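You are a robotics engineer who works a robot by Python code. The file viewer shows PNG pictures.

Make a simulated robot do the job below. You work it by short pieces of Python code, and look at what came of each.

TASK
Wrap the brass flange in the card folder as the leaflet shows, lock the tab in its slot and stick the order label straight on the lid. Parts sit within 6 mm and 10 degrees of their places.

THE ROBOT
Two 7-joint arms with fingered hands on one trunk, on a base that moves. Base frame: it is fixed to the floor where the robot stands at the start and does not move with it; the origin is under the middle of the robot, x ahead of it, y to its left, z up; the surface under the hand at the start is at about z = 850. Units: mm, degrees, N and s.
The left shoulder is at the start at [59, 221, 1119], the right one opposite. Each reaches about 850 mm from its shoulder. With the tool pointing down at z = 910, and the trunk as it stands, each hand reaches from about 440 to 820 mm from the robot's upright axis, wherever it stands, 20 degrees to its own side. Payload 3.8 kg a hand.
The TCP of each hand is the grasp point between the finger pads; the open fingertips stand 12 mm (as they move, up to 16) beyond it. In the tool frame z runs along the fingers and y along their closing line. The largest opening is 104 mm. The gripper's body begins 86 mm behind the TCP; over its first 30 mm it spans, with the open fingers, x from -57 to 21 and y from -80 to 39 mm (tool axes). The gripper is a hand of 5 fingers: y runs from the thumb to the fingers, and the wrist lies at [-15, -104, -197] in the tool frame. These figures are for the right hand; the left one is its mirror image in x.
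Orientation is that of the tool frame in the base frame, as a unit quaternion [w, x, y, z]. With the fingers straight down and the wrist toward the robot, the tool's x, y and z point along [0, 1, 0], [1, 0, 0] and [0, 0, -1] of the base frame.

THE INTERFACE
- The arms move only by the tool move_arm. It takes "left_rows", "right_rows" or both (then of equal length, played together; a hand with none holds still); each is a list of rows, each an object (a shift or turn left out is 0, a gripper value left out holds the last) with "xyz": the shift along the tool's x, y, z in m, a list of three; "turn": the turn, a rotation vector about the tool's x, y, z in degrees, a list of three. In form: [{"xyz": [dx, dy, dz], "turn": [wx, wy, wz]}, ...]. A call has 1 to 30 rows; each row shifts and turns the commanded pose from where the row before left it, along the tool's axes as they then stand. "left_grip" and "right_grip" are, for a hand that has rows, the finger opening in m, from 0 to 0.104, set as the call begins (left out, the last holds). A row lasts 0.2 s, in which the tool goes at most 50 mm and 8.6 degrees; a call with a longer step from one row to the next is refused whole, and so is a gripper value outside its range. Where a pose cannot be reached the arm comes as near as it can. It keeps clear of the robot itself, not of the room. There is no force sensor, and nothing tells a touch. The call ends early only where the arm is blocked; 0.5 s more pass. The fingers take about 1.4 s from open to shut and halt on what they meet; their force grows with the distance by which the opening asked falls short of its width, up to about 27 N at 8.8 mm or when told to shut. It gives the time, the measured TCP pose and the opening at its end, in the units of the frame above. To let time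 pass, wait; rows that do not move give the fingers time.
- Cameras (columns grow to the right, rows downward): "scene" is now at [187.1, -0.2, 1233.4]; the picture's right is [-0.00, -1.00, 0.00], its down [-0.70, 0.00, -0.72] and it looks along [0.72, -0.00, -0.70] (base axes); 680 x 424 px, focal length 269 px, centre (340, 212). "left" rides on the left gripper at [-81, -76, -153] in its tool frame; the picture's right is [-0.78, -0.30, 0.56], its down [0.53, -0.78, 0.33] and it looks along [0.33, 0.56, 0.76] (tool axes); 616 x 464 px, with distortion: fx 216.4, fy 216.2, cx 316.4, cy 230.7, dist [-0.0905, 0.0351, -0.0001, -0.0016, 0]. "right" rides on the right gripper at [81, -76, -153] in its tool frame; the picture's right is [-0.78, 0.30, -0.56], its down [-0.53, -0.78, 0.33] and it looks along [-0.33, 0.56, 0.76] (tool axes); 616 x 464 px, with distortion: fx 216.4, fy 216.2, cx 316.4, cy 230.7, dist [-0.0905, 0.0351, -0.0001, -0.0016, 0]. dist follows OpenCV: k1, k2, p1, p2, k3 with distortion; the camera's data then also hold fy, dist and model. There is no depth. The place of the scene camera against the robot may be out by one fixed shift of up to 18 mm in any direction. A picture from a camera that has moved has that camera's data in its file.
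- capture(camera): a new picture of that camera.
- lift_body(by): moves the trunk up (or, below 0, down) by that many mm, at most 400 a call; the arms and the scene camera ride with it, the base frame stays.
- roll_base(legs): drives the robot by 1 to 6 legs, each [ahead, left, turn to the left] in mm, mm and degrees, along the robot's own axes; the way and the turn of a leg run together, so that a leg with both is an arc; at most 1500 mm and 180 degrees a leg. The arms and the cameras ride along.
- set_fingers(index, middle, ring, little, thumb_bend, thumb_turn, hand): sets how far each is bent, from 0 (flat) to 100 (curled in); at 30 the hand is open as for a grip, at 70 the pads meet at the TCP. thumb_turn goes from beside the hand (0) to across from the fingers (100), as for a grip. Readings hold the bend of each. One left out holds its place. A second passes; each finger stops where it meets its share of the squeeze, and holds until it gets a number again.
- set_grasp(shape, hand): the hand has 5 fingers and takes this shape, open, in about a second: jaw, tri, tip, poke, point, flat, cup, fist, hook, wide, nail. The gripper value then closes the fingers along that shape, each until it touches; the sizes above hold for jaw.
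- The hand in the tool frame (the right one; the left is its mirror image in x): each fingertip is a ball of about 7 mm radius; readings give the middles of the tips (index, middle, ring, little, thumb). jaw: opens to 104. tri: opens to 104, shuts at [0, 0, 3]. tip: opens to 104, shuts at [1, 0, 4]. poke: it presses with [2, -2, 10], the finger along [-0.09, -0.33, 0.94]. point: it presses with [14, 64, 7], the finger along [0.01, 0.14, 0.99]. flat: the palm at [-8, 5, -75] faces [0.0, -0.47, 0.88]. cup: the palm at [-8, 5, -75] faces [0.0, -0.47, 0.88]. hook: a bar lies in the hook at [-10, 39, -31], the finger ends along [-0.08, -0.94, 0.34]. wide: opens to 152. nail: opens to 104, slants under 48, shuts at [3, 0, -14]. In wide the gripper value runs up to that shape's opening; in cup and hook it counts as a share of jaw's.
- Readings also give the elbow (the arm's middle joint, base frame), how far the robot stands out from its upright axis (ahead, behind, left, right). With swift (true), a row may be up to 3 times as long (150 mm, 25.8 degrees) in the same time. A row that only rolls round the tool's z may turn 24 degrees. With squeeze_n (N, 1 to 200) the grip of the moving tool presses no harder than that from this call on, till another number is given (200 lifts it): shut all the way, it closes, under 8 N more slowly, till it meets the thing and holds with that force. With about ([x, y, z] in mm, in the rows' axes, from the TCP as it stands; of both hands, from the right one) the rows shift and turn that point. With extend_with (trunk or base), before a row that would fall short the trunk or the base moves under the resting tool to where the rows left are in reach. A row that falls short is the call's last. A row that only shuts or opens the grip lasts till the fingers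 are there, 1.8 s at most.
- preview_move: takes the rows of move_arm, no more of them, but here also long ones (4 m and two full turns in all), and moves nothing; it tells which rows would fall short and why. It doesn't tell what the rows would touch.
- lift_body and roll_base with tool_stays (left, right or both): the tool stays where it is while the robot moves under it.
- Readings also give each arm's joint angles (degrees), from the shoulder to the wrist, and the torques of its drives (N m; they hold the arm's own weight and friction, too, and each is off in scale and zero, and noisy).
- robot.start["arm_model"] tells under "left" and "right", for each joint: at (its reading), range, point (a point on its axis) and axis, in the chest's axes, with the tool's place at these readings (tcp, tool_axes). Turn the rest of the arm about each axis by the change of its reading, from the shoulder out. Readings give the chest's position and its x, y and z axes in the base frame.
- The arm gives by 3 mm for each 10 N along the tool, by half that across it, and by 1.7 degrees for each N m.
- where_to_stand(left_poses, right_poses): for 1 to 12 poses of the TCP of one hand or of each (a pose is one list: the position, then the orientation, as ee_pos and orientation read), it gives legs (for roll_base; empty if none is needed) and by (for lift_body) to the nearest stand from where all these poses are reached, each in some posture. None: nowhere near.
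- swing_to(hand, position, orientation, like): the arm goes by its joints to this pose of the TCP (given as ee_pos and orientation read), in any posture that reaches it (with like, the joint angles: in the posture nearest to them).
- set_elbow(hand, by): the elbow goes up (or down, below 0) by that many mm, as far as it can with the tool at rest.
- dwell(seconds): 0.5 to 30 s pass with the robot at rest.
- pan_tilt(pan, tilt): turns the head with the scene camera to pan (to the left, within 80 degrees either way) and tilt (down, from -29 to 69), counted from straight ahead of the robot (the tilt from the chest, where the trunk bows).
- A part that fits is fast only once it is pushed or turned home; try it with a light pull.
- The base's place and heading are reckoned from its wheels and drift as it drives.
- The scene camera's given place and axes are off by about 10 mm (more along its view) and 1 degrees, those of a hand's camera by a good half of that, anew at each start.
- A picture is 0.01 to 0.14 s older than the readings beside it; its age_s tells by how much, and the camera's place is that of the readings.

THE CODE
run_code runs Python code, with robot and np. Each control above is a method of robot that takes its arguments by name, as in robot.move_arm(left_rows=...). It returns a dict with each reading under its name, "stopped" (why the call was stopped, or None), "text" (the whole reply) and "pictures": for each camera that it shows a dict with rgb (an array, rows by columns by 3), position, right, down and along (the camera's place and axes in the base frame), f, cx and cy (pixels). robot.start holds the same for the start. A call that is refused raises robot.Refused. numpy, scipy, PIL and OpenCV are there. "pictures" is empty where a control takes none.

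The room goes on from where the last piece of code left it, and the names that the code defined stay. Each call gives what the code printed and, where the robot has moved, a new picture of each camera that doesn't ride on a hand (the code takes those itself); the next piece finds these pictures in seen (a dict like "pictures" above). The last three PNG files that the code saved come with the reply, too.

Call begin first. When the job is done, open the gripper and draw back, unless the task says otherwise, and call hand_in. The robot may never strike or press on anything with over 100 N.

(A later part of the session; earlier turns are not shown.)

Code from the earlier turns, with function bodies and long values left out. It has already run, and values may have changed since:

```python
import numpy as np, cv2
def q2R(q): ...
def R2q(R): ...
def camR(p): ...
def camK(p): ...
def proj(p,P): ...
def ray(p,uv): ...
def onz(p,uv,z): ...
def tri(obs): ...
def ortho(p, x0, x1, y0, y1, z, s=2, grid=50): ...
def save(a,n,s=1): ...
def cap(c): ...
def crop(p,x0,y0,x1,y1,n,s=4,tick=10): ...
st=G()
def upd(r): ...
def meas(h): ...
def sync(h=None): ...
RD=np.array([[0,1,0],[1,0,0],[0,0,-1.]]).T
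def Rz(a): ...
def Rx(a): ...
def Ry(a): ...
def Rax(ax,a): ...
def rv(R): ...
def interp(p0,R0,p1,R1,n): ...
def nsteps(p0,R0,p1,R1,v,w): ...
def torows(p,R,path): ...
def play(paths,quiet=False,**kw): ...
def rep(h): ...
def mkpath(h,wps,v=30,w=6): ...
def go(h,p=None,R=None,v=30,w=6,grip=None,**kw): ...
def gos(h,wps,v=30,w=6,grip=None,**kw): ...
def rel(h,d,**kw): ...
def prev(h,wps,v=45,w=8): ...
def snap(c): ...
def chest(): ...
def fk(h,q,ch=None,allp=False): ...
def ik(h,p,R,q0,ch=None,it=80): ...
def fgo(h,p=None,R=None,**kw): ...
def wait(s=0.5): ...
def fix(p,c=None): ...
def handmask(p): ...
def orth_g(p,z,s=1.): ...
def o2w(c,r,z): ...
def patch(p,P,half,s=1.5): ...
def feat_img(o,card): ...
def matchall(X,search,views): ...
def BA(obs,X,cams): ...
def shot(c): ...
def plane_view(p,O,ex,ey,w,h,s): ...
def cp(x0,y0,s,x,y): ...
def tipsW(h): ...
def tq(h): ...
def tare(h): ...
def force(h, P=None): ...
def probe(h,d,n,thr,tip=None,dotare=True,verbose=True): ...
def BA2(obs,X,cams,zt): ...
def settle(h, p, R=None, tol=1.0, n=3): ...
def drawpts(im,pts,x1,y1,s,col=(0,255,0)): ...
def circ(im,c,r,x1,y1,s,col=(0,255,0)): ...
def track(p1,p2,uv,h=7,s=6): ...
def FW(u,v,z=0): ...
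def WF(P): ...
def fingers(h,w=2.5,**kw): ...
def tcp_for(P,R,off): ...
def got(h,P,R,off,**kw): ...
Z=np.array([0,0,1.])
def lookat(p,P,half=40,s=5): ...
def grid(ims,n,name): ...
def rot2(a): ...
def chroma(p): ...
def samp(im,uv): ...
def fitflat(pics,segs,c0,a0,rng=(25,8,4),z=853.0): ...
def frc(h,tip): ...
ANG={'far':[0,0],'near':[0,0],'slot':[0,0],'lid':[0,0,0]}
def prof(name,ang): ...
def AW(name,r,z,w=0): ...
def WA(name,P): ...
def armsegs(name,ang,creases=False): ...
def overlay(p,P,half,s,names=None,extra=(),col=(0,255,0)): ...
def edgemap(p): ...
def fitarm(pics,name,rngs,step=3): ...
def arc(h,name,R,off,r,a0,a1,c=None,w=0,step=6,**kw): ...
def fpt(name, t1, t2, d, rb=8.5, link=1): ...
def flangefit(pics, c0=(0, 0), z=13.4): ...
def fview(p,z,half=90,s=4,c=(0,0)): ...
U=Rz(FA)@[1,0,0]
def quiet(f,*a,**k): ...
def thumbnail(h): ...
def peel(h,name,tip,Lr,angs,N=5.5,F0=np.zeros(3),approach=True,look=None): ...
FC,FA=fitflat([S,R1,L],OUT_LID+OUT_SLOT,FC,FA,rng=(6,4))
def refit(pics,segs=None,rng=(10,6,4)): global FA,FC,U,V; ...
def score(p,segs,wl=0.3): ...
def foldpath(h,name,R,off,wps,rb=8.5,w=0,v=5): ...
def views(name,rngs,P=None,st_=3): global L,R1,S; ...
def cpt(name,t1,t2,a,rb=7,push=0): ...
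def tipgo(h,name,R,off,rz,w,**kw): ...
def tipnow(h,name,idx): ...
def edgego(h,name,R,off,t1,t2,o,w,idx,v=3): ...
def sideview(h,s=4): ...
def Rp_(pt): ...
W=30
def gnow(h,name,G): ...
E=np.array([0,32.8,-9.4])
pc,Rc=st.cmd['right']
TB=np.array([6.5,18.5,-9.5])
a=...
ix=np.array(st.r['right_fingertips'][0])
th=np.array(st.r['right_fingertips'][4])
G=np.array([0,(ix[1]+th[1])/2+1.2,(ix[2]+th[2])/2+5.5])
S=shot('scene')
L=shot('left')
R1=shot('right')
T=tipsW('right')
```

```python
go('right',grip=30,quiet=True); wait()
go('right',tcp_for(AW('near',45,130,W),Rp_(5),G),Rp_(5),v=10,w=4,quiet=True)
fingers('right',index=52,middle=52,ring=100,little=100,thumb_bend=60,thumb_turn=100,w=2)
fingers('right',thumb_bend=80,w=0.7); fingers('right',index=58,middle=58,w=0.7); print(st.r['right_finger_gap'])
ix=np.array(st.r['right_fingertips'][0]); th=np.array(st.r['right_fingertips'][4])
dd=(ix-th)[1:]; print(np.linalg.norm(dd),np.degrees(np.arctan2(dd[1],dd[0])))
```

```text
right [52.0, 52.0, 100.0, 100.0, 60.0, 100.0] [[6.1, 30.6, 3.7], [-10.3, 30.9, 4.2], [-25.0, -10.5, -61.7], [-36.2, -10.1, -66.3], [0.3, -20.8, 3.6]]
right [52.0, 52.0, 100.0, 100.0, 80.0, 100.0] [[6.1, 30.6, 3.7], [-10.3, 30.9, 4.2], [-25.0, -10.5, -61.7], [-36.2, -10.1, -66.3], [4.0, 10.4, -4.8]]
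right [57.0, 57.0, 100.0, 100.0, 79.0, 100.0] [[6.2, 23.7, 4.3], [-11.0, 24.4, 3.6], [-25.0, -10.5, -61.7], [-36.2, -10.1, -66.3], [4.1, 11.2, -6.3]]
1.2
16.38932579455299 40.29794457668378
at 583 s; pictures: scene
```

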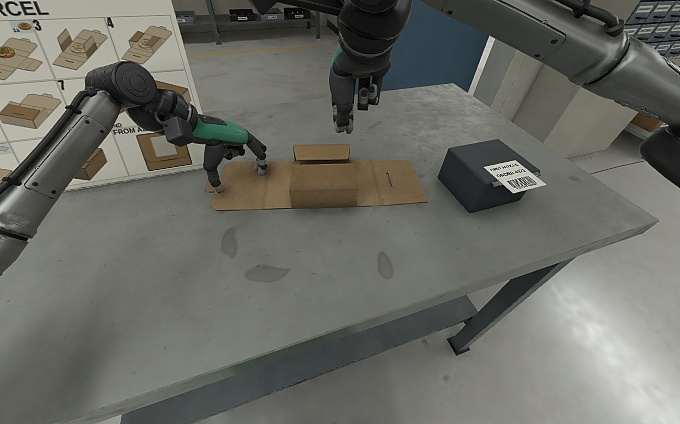

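```python
fingers('right',index=61,middle=61,w=0.7); print(st.r['right_finger_gap'])
ix=np.array(st.r['right_fingertips'][0]); th=np.array(st.r['right_fingertips'][4])
dd=(ix-th)[1:]; n=np.linalg.norm(dd); dd/=n; print(n,np.degrees(np.arctan2(dd[1],dd[0])))
g=th[1:]+dd*n*0.56+5.0*np.array([-dd[1],dd[0]]); G=np.array([0,g[0],g[1]]); print(G)
nrm=np.array([-np.cos(np.radians(60)),np.sin(np.radians(60))]); seat=np.array([49.8,84]); W=32
tipgo('right','near',Rp_(0),G,seat+nrm*20,W,v=8)
tipgo('right','near',Rp_(0),G,seat+nrm*6,W,v=4); tare('right')
for i in range(9):
    rel('right',(U*nrm[0]-Z*nrm[1])*1.4,quiet=True); F=force('right'); print(gnow('right','near',G),F,st.r['right_finger_gap'])
    if F[2]>1.8: break
a=views('near',[(85,110),(9,42)],FW(-45,0,55))
for t1,t2 in [(96,40),(97,54)]:
    P=prof('near',[t1,t2])[2]-nrm*1.5
    tipgo('right','near',Rp_(0),G,P,W,v=2.5)
    print((t1,t2),gnow('right','near',G),P,force('right'),st.r['right_finger_gap'])
    a+=views('near',[(85,124),(t2-30,t2+12)],FW(-45,0,55))
    if ANG['near'][0]>114: break
grid(a,4,'a.png')
```

```text
right [60.0, 61.0, 100.0, 100.0, 78.0, 100.0] [[6.2, 20.1, 3.4], [-10.5, 19.4, 3.3], [-25.0, -10.5, -61.7], [-36.2, -10.1, -66.3], [3.2, 9.9, -5.4]]
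0.1
13.471451295239131 40.785821477265955
[ 0.  12.3  3.3]
[47.5 88.8 33.9] [-0.4  0.1  0.4] 0.1
[47.1 87.3 34. ] [-0.2  0.1 -0.2] 0.1
[48.7 84.7 32.8] [-0.1  0.4 -0.3] 0.1
[49.4 86.5 32.8] [0.6 0.9 0.2] 0.1
[50.1 84.6 34.1] [0.9 0.6 2.4] 0.1
near [90.6, 27.4] score 13.58 profile [71.5  1.6 71.  44.6 50.4 83.4]
(96, 40) [35.6 73.1 33.9] [36.1 73.6] [-0.5  0.1  0. ] 0.1
near [83.8, 15.8] score 13.36 profile [71.5  1.6 76.1 44.3 68.8 87.7]
(97, 54) [28.6 63.3 34. ] [28.5 64.3] [ 0.1  0.1 -0.7] 0.1
near [81.8, 67.6] score 13.07 profile [71.5  1.6 77.6 44.2 39.8 66.6]
at 593 s; pictures: scene, a.png
```

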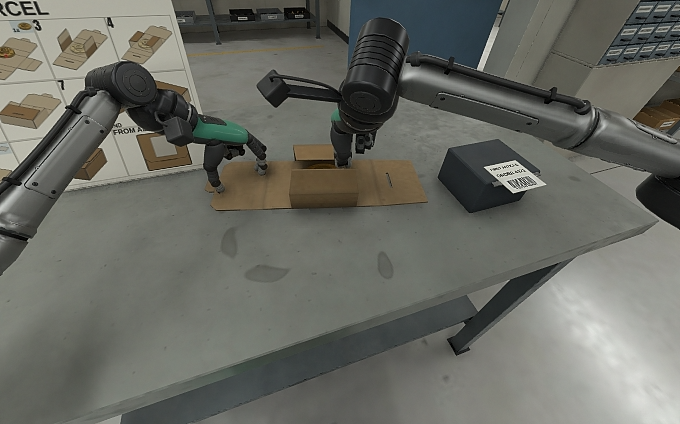

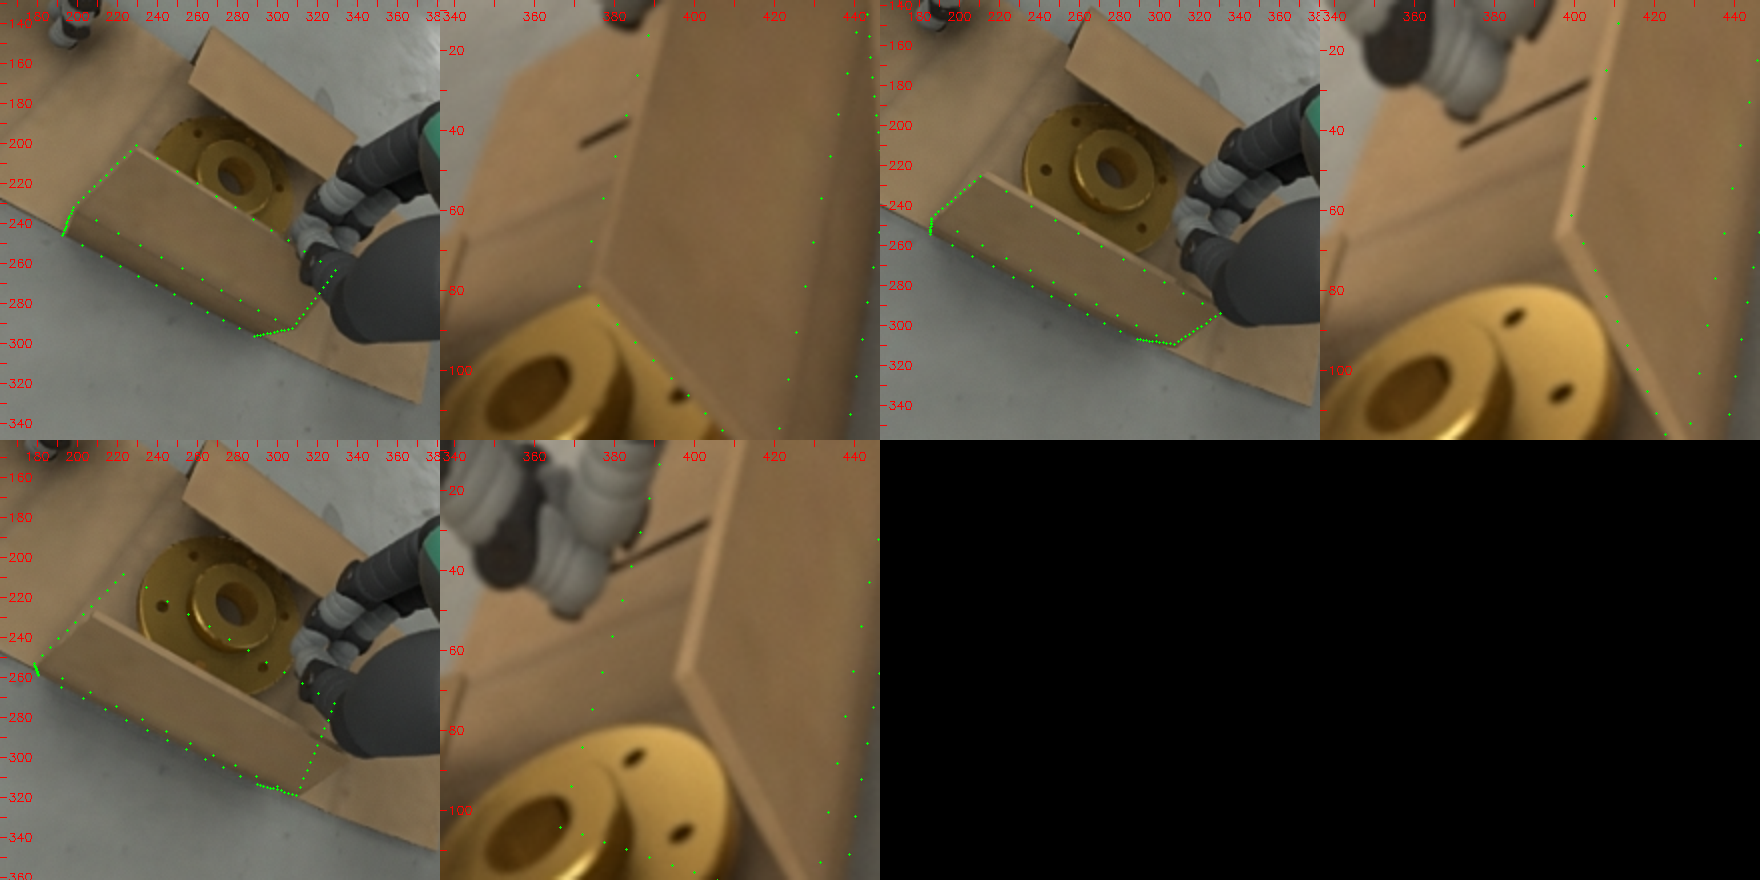

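```python
gos('right',[(tcp_for(AW('near',*p,W),Rp_(0),G),Rp_(0)) for p in [(22,75),(20,100),(35,112)]],v=6,quiet=True)
tipgo('right','near',Rp_(-18),G,[46,104],W,v=6)
S=shot('scene'); L=shot('left'); R1=shot('right')
fitarm([S,R1,L],'near',[(81,99),(9,45)],3); print(st.r['right_fingertips'])
T=tipsW('right')
grid([overlay(R1,FW(-50,-10,80),60,6,['near'],T[[0,4]]),overlay(L,FW(-30,0,50),90,4,['near'],T[[0,4]])],2,'a.png')
```

```text
near [79.0, 26.2] score 14.07 profile [71.5  1.6 79.7 43.8 68.2 86.3]
[[6.2, 19.0, 5.0], [-10.5, 19.4, 3.3], [-25.0, -10.5, -61.7], [-36.2, -10.1, -66.3], [4.0, 8.9, -4.3]]
at 597 s; pictures: scene, a.png
```

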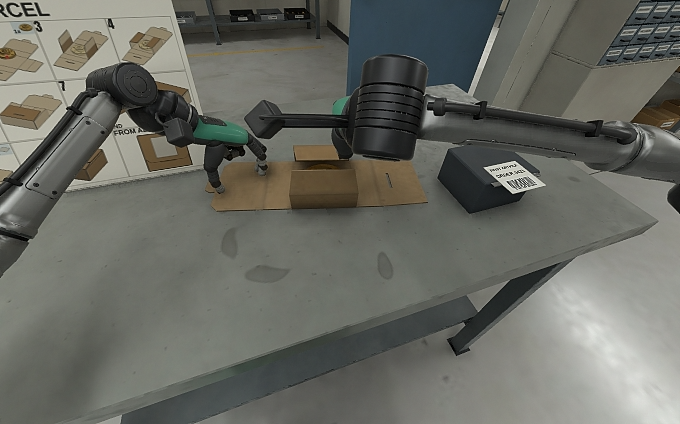

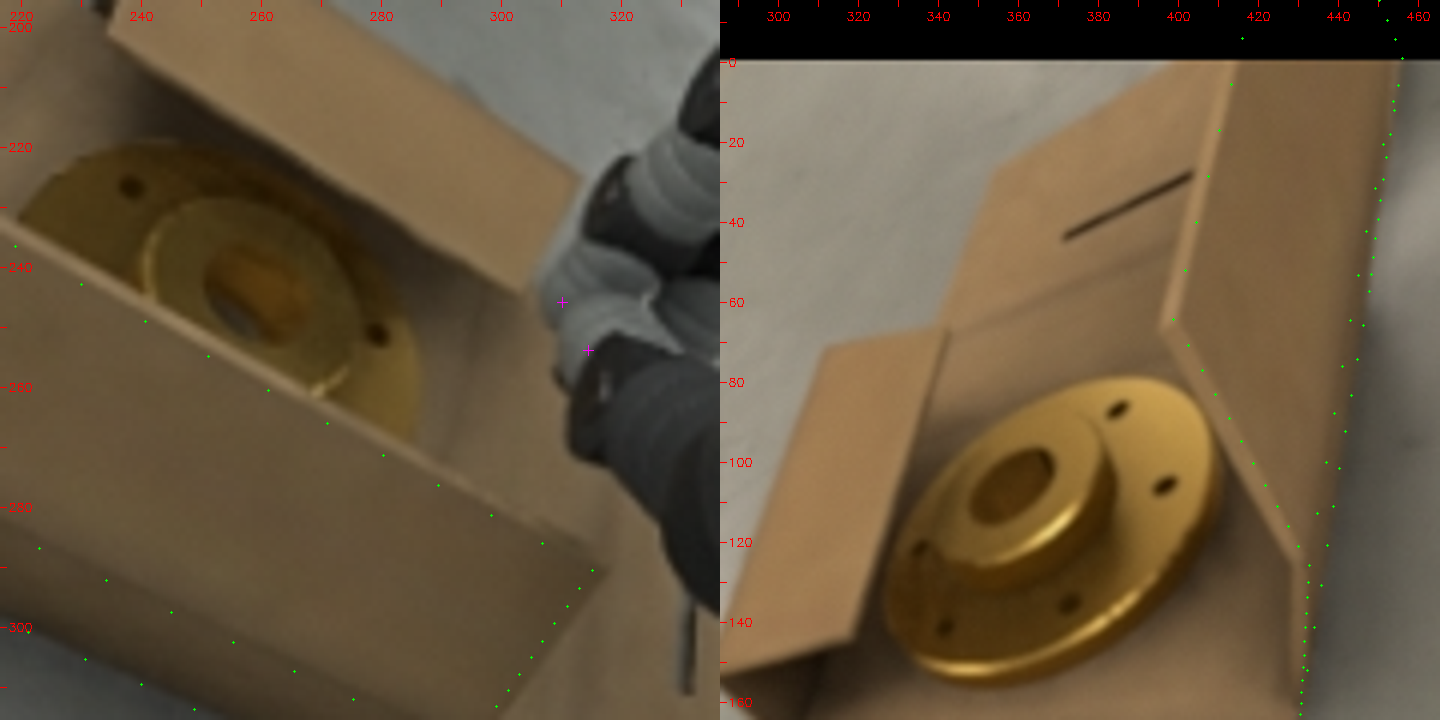

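```python
G=np.array([0,12,3.5]); nrm=np.array([-np.cos(np.radians(75)),np.sin(np.radians(75))]); seat=np.array([68.5,86.3])
tipgo('right','near',Rp_(-18),G,seat+nrm*16,W,v=6)
tipgo('right','near',Rp_(-18),G,seat+nrm*6,W,v=4); tare('right')
for i in range(9):
    rel('right',(U*nrm[0]-Z*nrm[1])*1.4,quiet=True); F=force('right'); print(gnow('right','near',G),F,st.r['right_finger_gap'])
    if F[2]>1.8: break
a=views('near',[(72,100),(15,42)],FW(-55,0,55))
for t1,t2,pt in [(88,32,-16),(94,42,-10)]:
    P=prof('near',[t1,t2])[2]-nrm*1.5
    go('right',tcp_for(AW('near',*P,W),Rp_(pt),G),Rp_(pt),v=2.5,w=2,quiet=True)
    print((t1,t2),gnow('right','near',G),P,force('right'),st.r['right_finger_gap'])
    a+=views('near',[(76,118),(18,t2+12)],FW(-45,0,55))
    if np.linalg.norm(prof('near',ANG['near'])[2]-P)>9: break
grid(a,4,'a.png')
```

```text
[68.4 89.6 32.1] [ 0.7  0.3 -0. ] 0.1
[68.2 89.4 32.5] [-0.4 -0.4  1. ] 0.1
[68.1 87.3 32.8] [ 1.  -0.2  0.8] 0.1
[67.3 86.  32.9] [2.3 0.9 2.1] 0.1
near [75.0, 35.6] score 14.95 profile [71.5  1.6 82.6 43.1 67.1 84.3]
(88, 32) [52.2 82.3 33. ] [51.4 81.2] [3.1 1.5 3. ] 0.1
near [85.0, 39.8] score 13.25 profile [71.5  1.6 75.2 44.4 50.1 80.6]
(94, 42) [36.8 73.9 34.4] [37.2 73.6] [4.9 0.7 3.7] 0.1
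near [88.8, 54.4] score 13.63 profile [71.5  1.6 72.4 44.6 37.2 70.9]
at 607 s; pictures: scene, a.png
```

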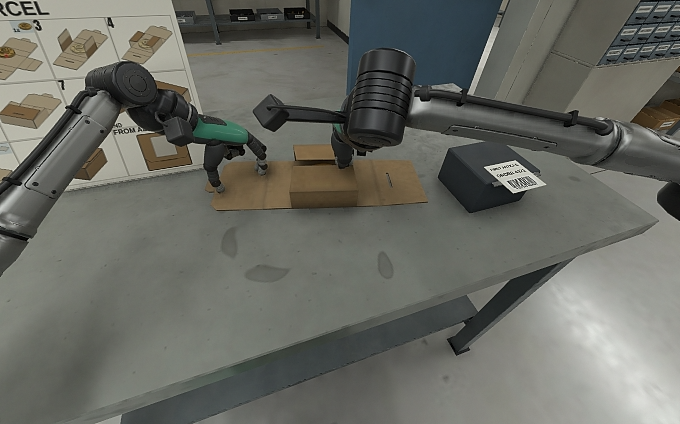

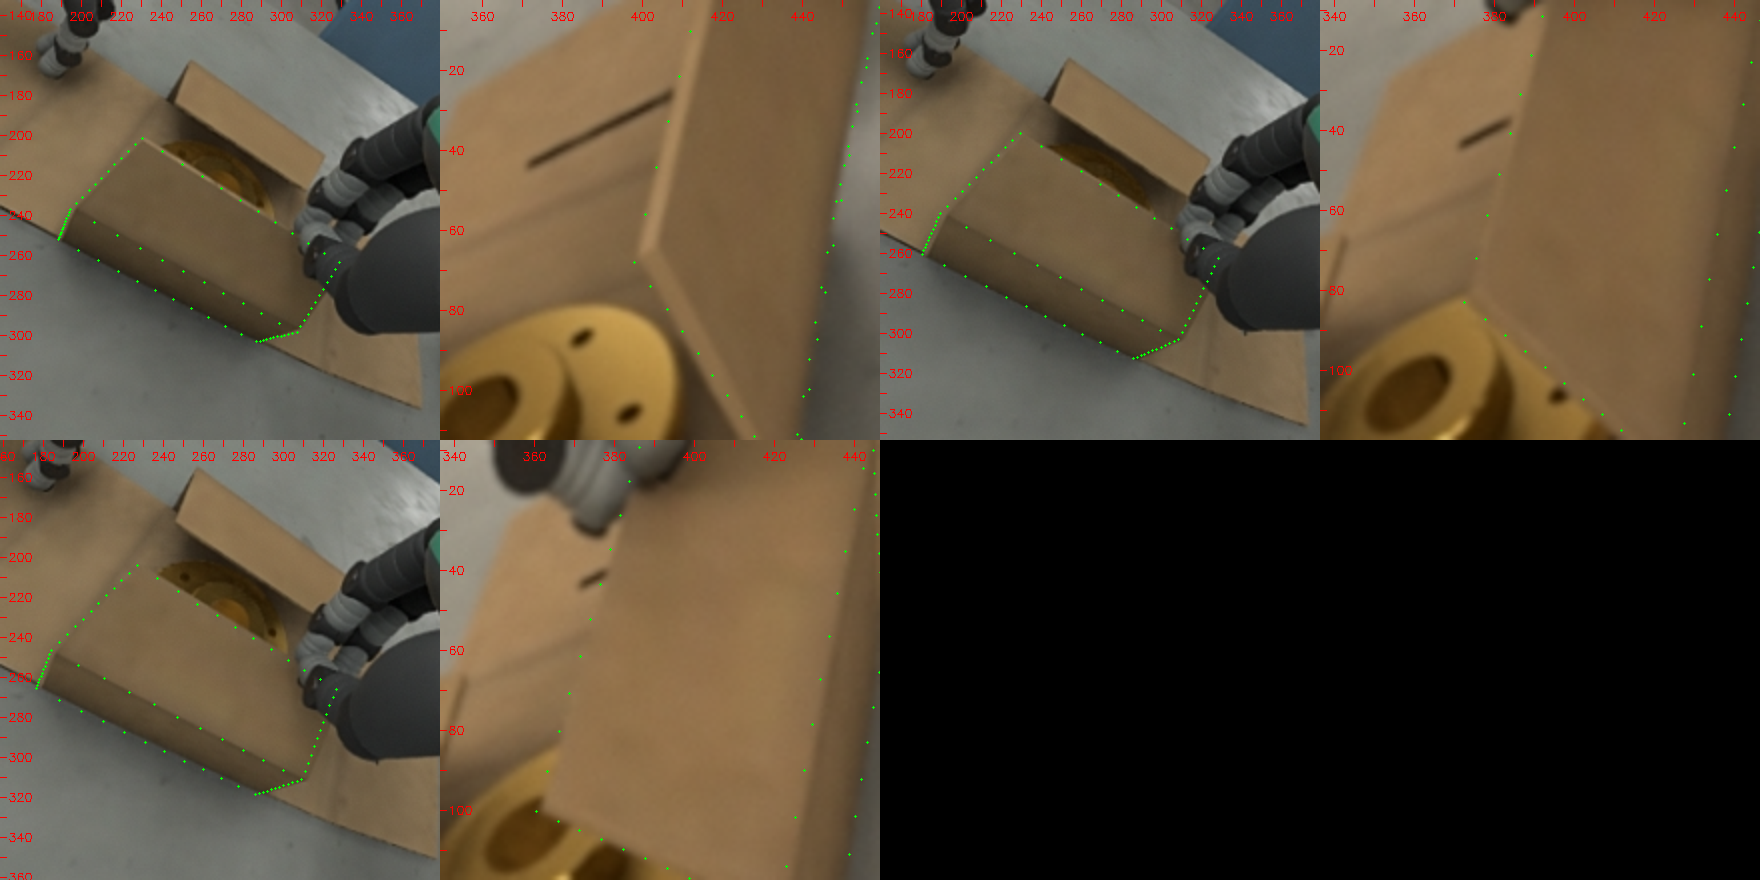

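```python
a=[]
for t1,t2,pt in [(96,58,1),(97,74,11),(97,90,18),(96,103,21),(94,110,22)]:
    P=prof('near',[t1,t2])[2]+np.array([1.0,-0.5]); 
    go('right',tcp_for(AW('near',*P,W),Rp_(pt),G),Rp_(pt),v=2.5,w=2.5,quiet=True); F=force('right')
    print((t1,t2),gnow('right','near',G),P,F,st.r['right_finger_gap'],'ix',tipnow('right','near',[0]))
    a+=views('near',[(79,121),(t2-24,t2+18)],FW(-45,0,45))
    if np.linalg.norm(prof('near',ANG['near'])[2]-P)>10 or F[2]>8: break
grid(a,4,'a.png')
```

```text
(96, 58) [27.6 61.6 33.2] [28.5 63.2] [ 1.5 -1.  -2.4] 4.7 ix [10.  58.4 27.3]
near [96.6, 37.8] score 13.62 profile [71.5  1.6 66.6 44.3 35.8 75.8]
at 608 s; pictures: scene, a.png
```

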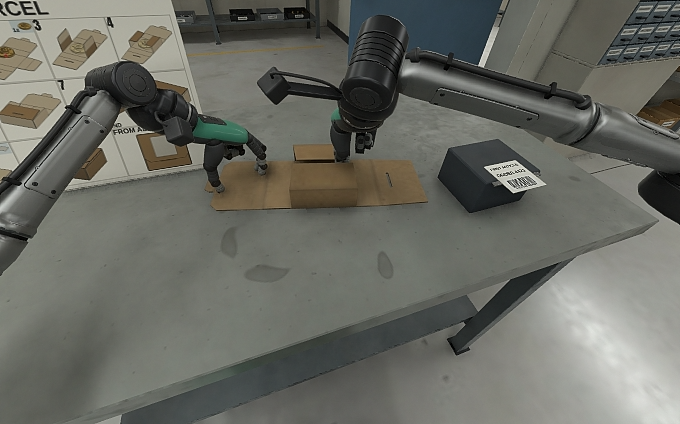

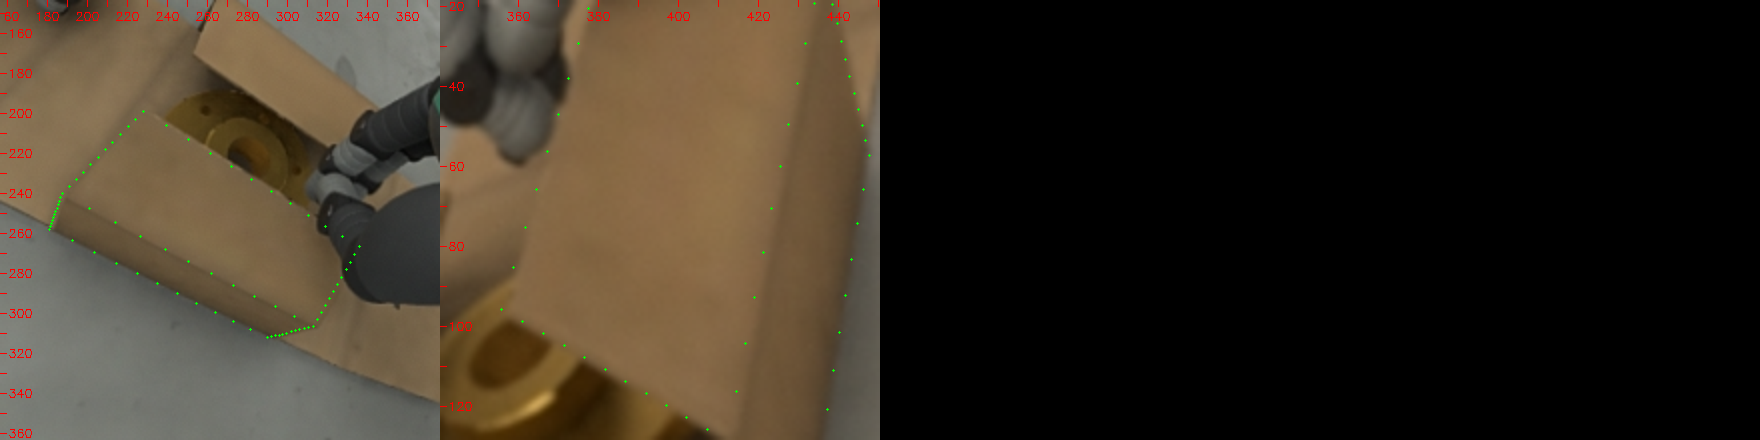

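```python
gos('right',[(tcp_for(AW('near',*p,W),Rp_(0),G),Rp_(0)) for p in [(14,66),(10,85),(15,125)]],v=6,quiet=True)
fingers('right',index=18,middle=100,ring=100,little=100,thumb_bend=18,thumb_turn=100,w=2.5)
Rs=Rz(FA+90-3)@RD
print(prev('right',[(AW('near',40,130,0),Rs),(AW('near',40,60,0),Rs),(AW('near',36,25,0),Rs)]))
sync('right'); go('right',AW('near',42,112,0),Rs)
S=shot('scene'); L=shot('left'); R1=shot('right'); refit([S,R1,L],rng=(6,4))
fitarm([S,R1,L],'near',[(81,105),(21,54)],3)
T=tipsW('right'); print(np.array([WA('near',t) for t in T]))
grid([overlay(R1,FW(-50,0,60),100,4,['near'],T[[0,4]]),overlay(S,FW(-40,0,60),57,7,['near'],T[[0,4]])[:798,:798]][:1],1,'a.png')
save(overlay(S,FW(-40,0,60),57,7,['near'],T[[0,4]]),'b.png')
```

```text
right [19.0, 100.0, 100.0, 100.0, 14.0, 97.0] [[7.7, 72.5, -4.0], [-10.4, -9.1, -57.0], [-25.0, -10.5, -61.7], [-36.2, -10.1, -66.3], [2.0, -69.8, -3.8]]
every row is in reach
right fingertips at the last pose, as now bent (base frame): [[563.0, -25.0, 878.0], [564.0, -107.0, 931.0], [578.0, -113.0, 936.0], [589.0, -115.0, 941.0], [540.0, -166.0, 878.0]]
right at [551.8 -96.7 960.5] err [ 1.3 -1.7 -1.8] rot [-0.   0.   0.5] gap 128.8 j [ 84  41 -63  87  99 -76 -36]
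folder [ 592.9 -102.3] -8.61 n 112 med 1.47
near [87.8, 51.2] score 13.62 profile [71.5  1.6 73.2 44.6 39.9 73.4]
[[ 46.2 114.7 -72.9]
 [ 32.  166.9   7. ]
 [ 17.1 171.9  12.5]
 [  5.9 176.5  12.7]
 [ 47.4 114.   70.2]]
at 619 s; pictures: scene, a.png, b.png
```

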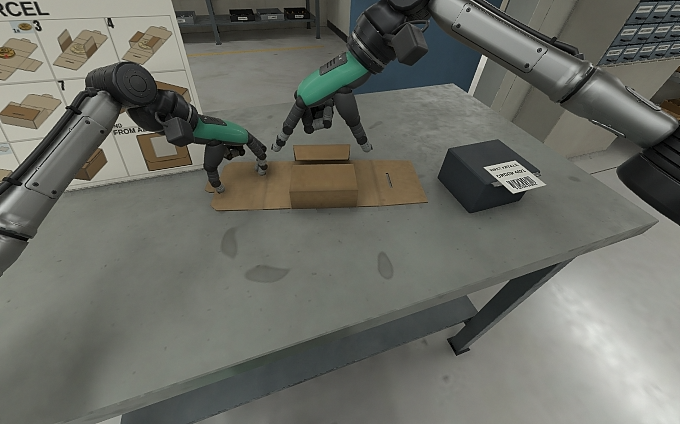

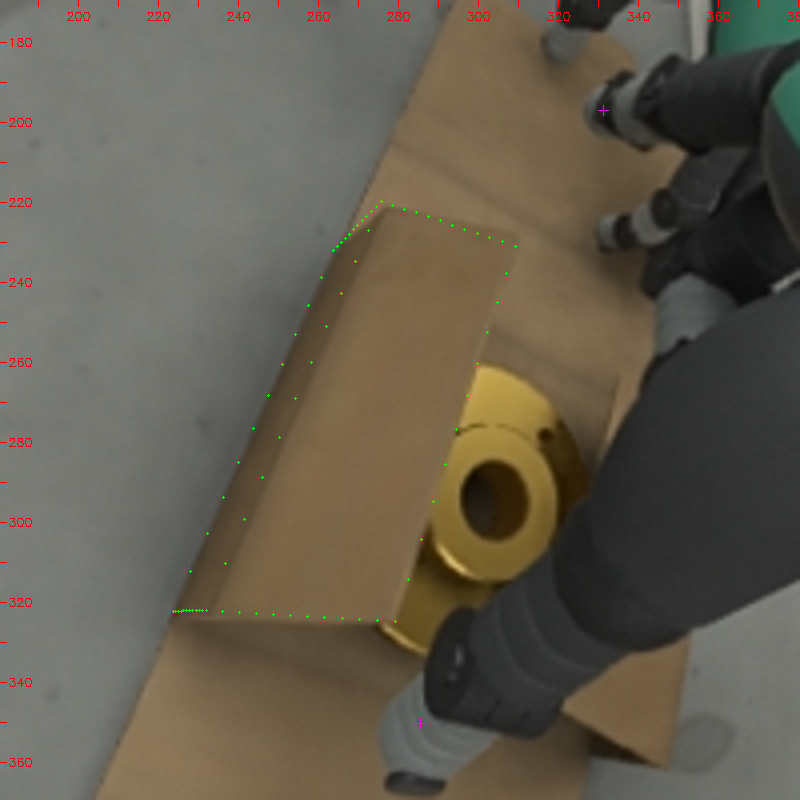

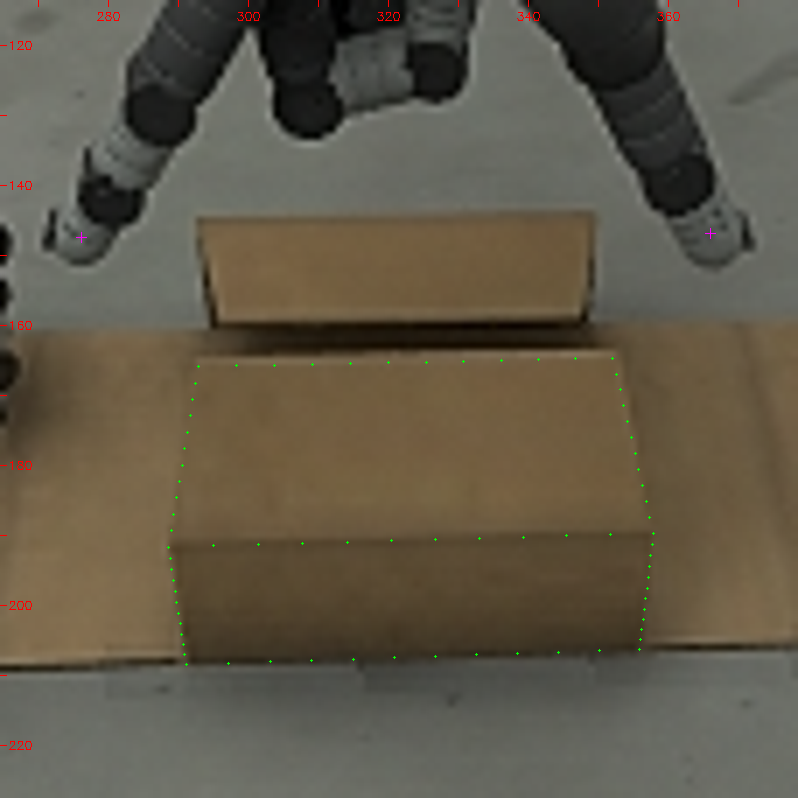

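```python
GS=np.array([3.2,0,-1.0])  # point of the flap's plane between the tips
go('right',tcp_for(AW('near',47,67.5,0),Rs,GS),Rs,v=6); settle('right',tcp_for(AW('near',47,67.5,0),Rs,GS),tol=1.2)
tare('right')
fingers('right',index=40,thumb_bend=42,w=1.0); print(st.r['right_finger_gap'],force('right'))
T=tipsW('right'); print(np.array([WA('near',t) for t in T[[0,4]]]))
S=shot('scene'); L=shot('left'); R1=shot('right'); fitarm([S,R1,L],'near',[(81,105),(36,66)],3)
save(np.hstack([overlay(R1,FW(-50,0,60),100,4,['near'],T[[0,4]]),overlay(S,FW(-40,0,60),50,8,['near'],T[[0,4]])]),'a.png')
```

```text
right at [550.3 -95.9 915.2] err [ 0.7  0.1 -1.6] rot [-0.1  0.1  0.2] gap 128.8 j [ 80  42 -64  88  97 -71 -38]
right settled [549.6 -95.7 917.3]
right [29.0, 100.0, 100.0, 100.0, 34.0, 94.0] [[6.4, 59.1, 2.6], [-9.9, -5.8, -56.7], [-25.0, -10.5, -61.7], [-36.2, -10.1, -66.3], [-10.2, -58.7, 0.0]]
104.2 [-0.   1.   1.4]
[[ 45.8  64.6 -61.4]
 [ 36.3  66.8  57.2]]
near [99.0, 42.4] score 14.76 profile [71.5  1.6 64.8 44.1 30.4 71.5]
at 624 s; pictures: scene, a.png
```

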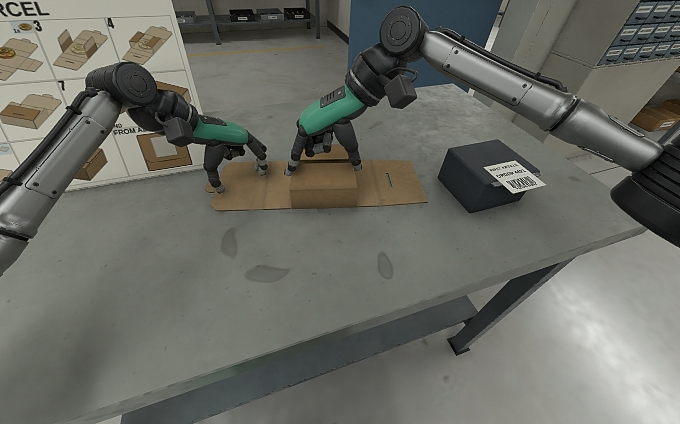

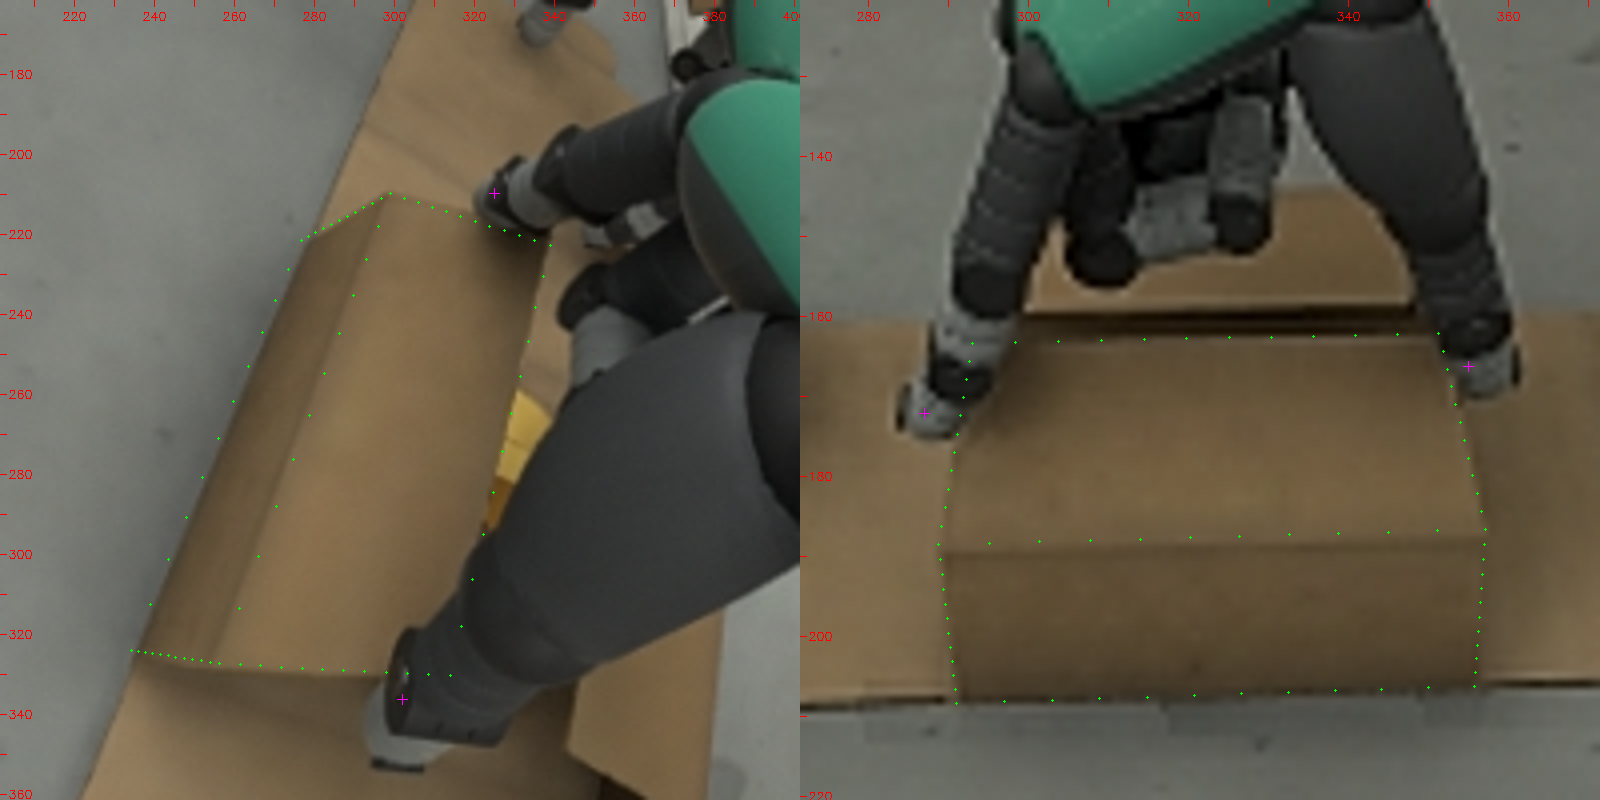

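```python
fingers('right',index=19,thumb_bend=19,thumb_turn=100,w=1.0)
S=shot('scene'); L=shot('left'); R1=shot('right'); refit([S,R1,L],rng=(6,4)); fitarm([S,R1,L],'near',[(81,105),(36,66)],3)
P=prof('near',ANG['near']); gp=P[1]+(P[2]-P[1])*34/44; print(gp)
Rs=Rz(FA+90-4)@RD; GS=np.array([2.5,0,-1.5])
go('right',tcp_for(AW('near',*gp,0),Rs,GS),Rs,v=4); settle('right',tcp_for(AW('near',*gp,0),Rs,GS),tol=1.2); tare('right')
fingers('right',index=27,thumb_bend=27,w=0.5); print(st.r['right_finger_gap'],force('right'))
fingers('right',index=33,thumb_bend=33,w=0.5); print(st.r['right_finger_gap'],force('right'))
T=tipsW('right'); print(np.array([WA('near',t) for t in T[[0,4]]]))
S=shot('scene'); L=shot('left'); R1=shot('right'); fitarm([S,R1,L],'near',[(81,105),(36,66)],3)
save(np.hstack([overlay(R1,FW(-50,0,60),100,4,['near'],T[[0,4]]),overlay(S,FW(-40,0,60),50,8,['near'],T[[0,4]])]),'a.png')
```

```text
right [19.0, 100.0, 100.0, 100.0, 13.0, 98.0] [[8.0, 73.6, -4.9], [-9.9, -5.8, -56.7], [-25.0, -10.5, -61.7], [-36.2, -10.1, -66.3], [-2.1, -68.2, -2.0]]
folder [ 592.2 -102.2] -8.88 n 107 med 1.51
near [96.0, 35.6] score 14.32 profile [71.5  1.6 67.  44.4 37.8 77.3]
[44.4 69.8]
right at [551.6 -95.5 917.7] err [ 0.8  0.4 -0.9] rot [-0.  -0.1  0.3] gap 127.4 j [ 80  42 -64  88  96 -71 -37]
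right settled [550.5 -96.4 919.4]
right [27.0, 100.0, 100.0, 100.0, 21.0, 97.0] [[5.5, 63.5, 1.2], [-9.9, -5.8, -56.7], [-25.0, -10.5, -61.7], [-36.2, -10.1, -66.3], [-2.9, -61.8, 0.8]]
110.0 [-0.8 -0.7  1.3]
right [30.0, 100.0, 100.0, 100.0, 0.0, 96.0] [[5.2, 59.0, 2.7], [-9.9, -5.8, -56.7], [-25.0, -10.5, -61.7], [-36.2, -10.1, -66.3], [-2.0, -60.2, -0.3]]
104.6 [0.2 1.4 3. ]
[[ 44.8  66.2 -58.7]
 [ 45.4  69.2  60.8]]
near [95.2, 44.0] score 14.87 profile [71.5  1.6 67.6 44.4 34.3 73.2]
at 631 s; pictures: scene, a.png
```

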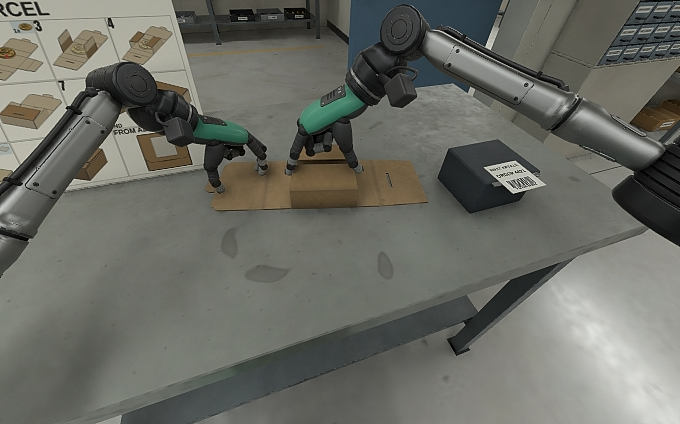

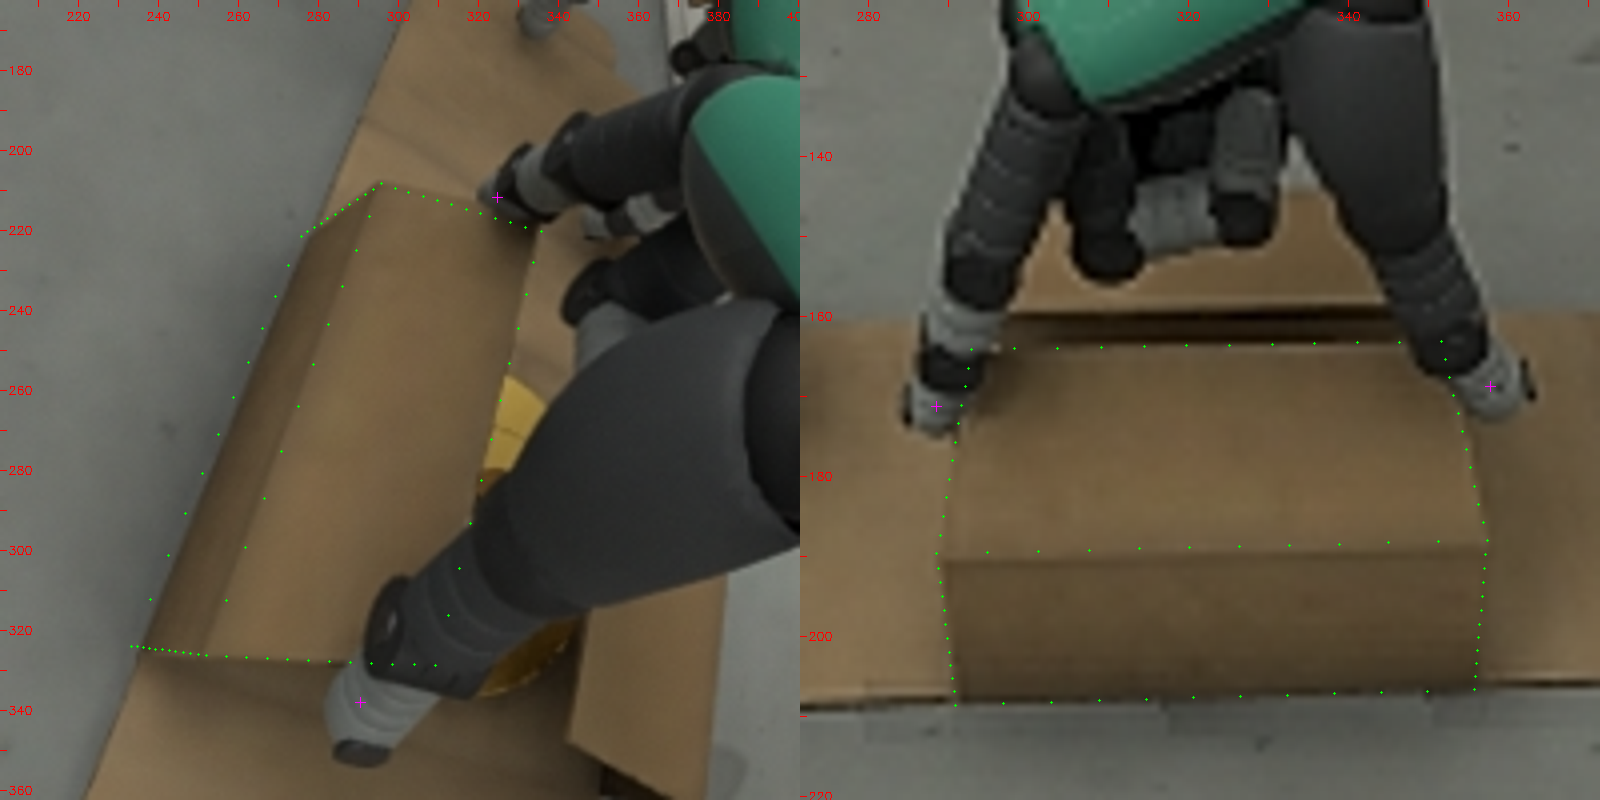

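```python
ps=shot('scene');pl=shot('left');pr=shot('right')
save(ps['rgb'],'a.png');save(pl['rgb'],'b.png');save(pr['rgb'],'c.png')
```

```text
at 631 s; pictures: a.png, b.png, c.png
```

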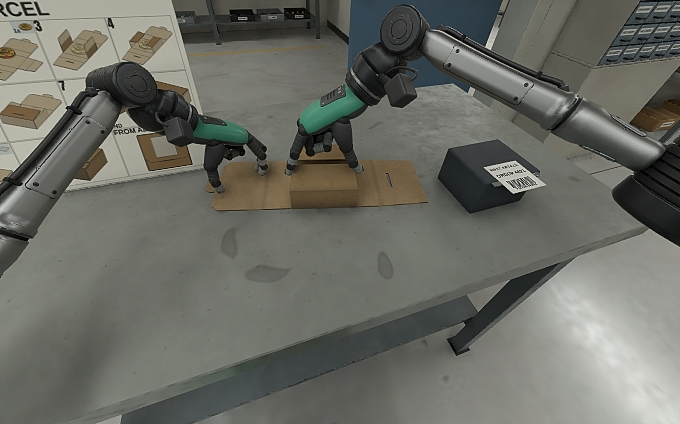

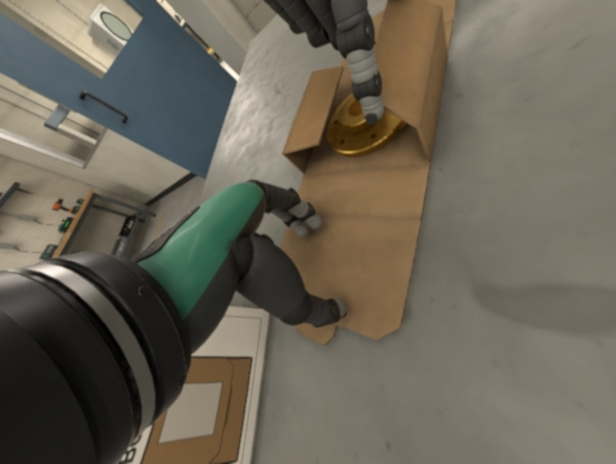

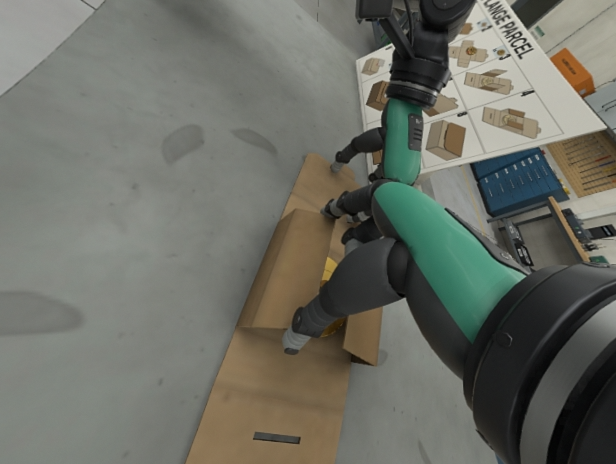

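```python
h='right'
print(gnow(h,'near',GS), [WA('near',t) for t in tipsW(h)[[0,4]]], force(h), st.r['right_bend'], st.r['right_finger_gap'])
ims=views('near',[(85,105),(25,65)])
g0=gnow(h,'near',GS)
P=prof('near',ANG['near']); print(P, np.linalg.norm(g0[:2]-P[1]))
grid(ims,2,'a.png')
print(st.cmd[h][0]-meas(h)[0])
```

```text
[46.  70.4  0.4] [array([ 44.8,  66.2, -58.7]), array([45.4, 69.2, 60.8])] [0.2 1.4 3. ] [30.0, 100.0, 100.0, 100.0, 0.0, 96.0] 104.6
near [95.6, 43.2] score 14.91 profile [71.5  1.6 67.3 44.4 34.2 73.4]
[[71.5  1.6]
 [67.3 44.4]
 [34.2 73.4]] 33.642645238103974
[-0.1  0.3  1.7]
at 631 s; pictures: a.png
```

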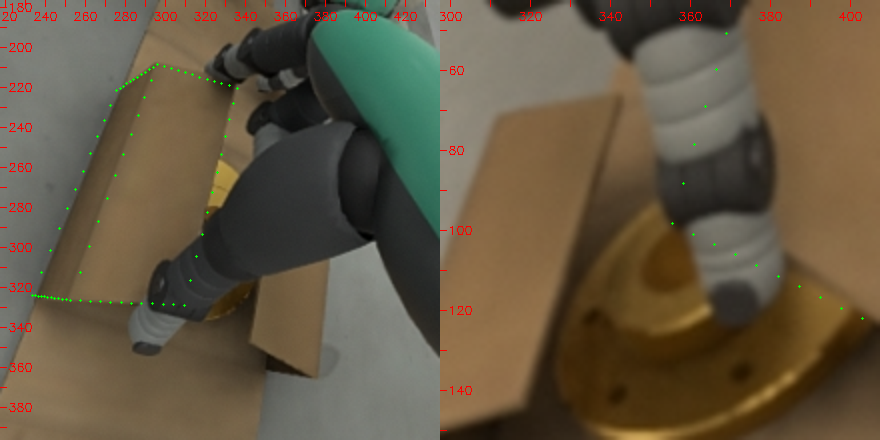

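```python
h='right'
tare(h)
c=np.array([68.5,44.5]); ims=[]
for a in [142,154,166]:
    t=np.radians(a); P=c+32.5*np.array([np.cos(t),np.sin(t)])
    tipgo(h,'near',Rs,GS,P,0,v=3)
    print(a,P,gnow(h,'near',GS),[WA('near',t) for t in tipsW(h)[[0,4]]],force(h),st.r['right_bend'],st.r['right_finger_gap'])
ims=views('near',[(85,105),(45,95)])
grid(ims,2,'a.png')
```

```text
142 [42.9 64.5] [42.4 64.7 -0.2] [array([ 41.9,  60.4, -60.1]), array([41.8, 63.5, 58.8])] [ 0.5 -1.   1.6] [30.0, 100.0, 100.0, 100.0, 0.0, 97.0] 104.0
154 [39.3 58.7] [39.1 59.8  0.5] [array([ 38.5,  57. , -58.3]), array([38.4, 58.6, 59.5])] [ 0.5 -2.5  1.9] [30.0, 100.0, 100.0, 100.0, 0.0, 97.0] 104.2
166 [37.  52.4] [36.9 52.3  0.3] [array([ 35.3,  49. , -58.8]), array([36.2, 51.1, 59.3])] [ 0.9 -1.   1.8] [30.0, 100.0, 100.0, 100.0, 0.0, 98.0] 103.7
near [94.0, 73.4] score 16.01 profile [71.5  1.6 68.5 44.5 25.6 54.1]
at 634 s; pictures: scene, a.png
```

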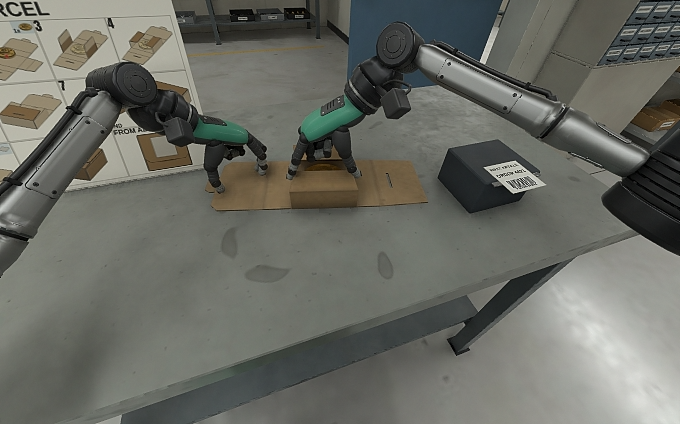

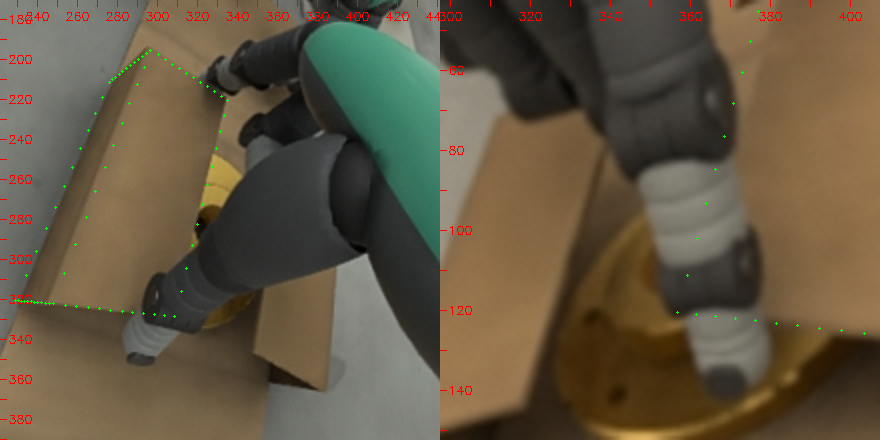

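```python
for a in [178,190,200]:
    t=np.radians(a); P=c+32.5*np.array([np.cos(t),np.sin(t)])
    tipgo(h,'near',Rs,GS,P,0,v=3)
    print(a,P,gnow(h,'near',GS),[WA('near',t) for t in tipsW(h)[[0,4]]],force(h),st.r['right_bend'],st.r['right_finger_gap'])
print([WA('near',t) for t in tipsW(h)])
ims=views('near',[(85,105),(80,125)])
grid(ims,2,'a.png')
```

```text
178 [36.  45.6] [35.9 45.3  0.3] [array([ 34.3,  42. , -58.8]), array([35.3, 42.8, 59.5])] [ 0.6 -1.5  1.5] [30.0, 100.0, 100.0, 100.0, 0.0, 98.0] 103.3
190 [36.5 38.9] [36.3 38.   1. ] [array([ 35. ,  33.2, -58. ]), array([35.6, 35.7, 58.9])] [ 0.9 -1.5  1. ] [30.0, 100.0, 100.0, 100.0, 0.0, 98.0] 102.6
200 [38.  33.4] [37.1 33.3 -0.8] [array([ 35.8,  28.5, -59.8]), array([35.3, 31. , 57.9])] [ 0.9 -1.6  0.9] [31.0, 100.0, 100.0, 100.0, 0.0, 98.0] 101.8
[array([ 35.8,  28.5, -59.8]), array([25.3, 88.5,  5.6]), array([10.5, 93.6, 11.3]), array([-0.7, 98.2, 11.6]), array([35.3, 31. , 57.9])]
near [92.2, 110.0] score 16.26 profile [71.5  1.6 69.8 44.6 29.1 27.9]
at 637 s; pictures: scene, a.png
```

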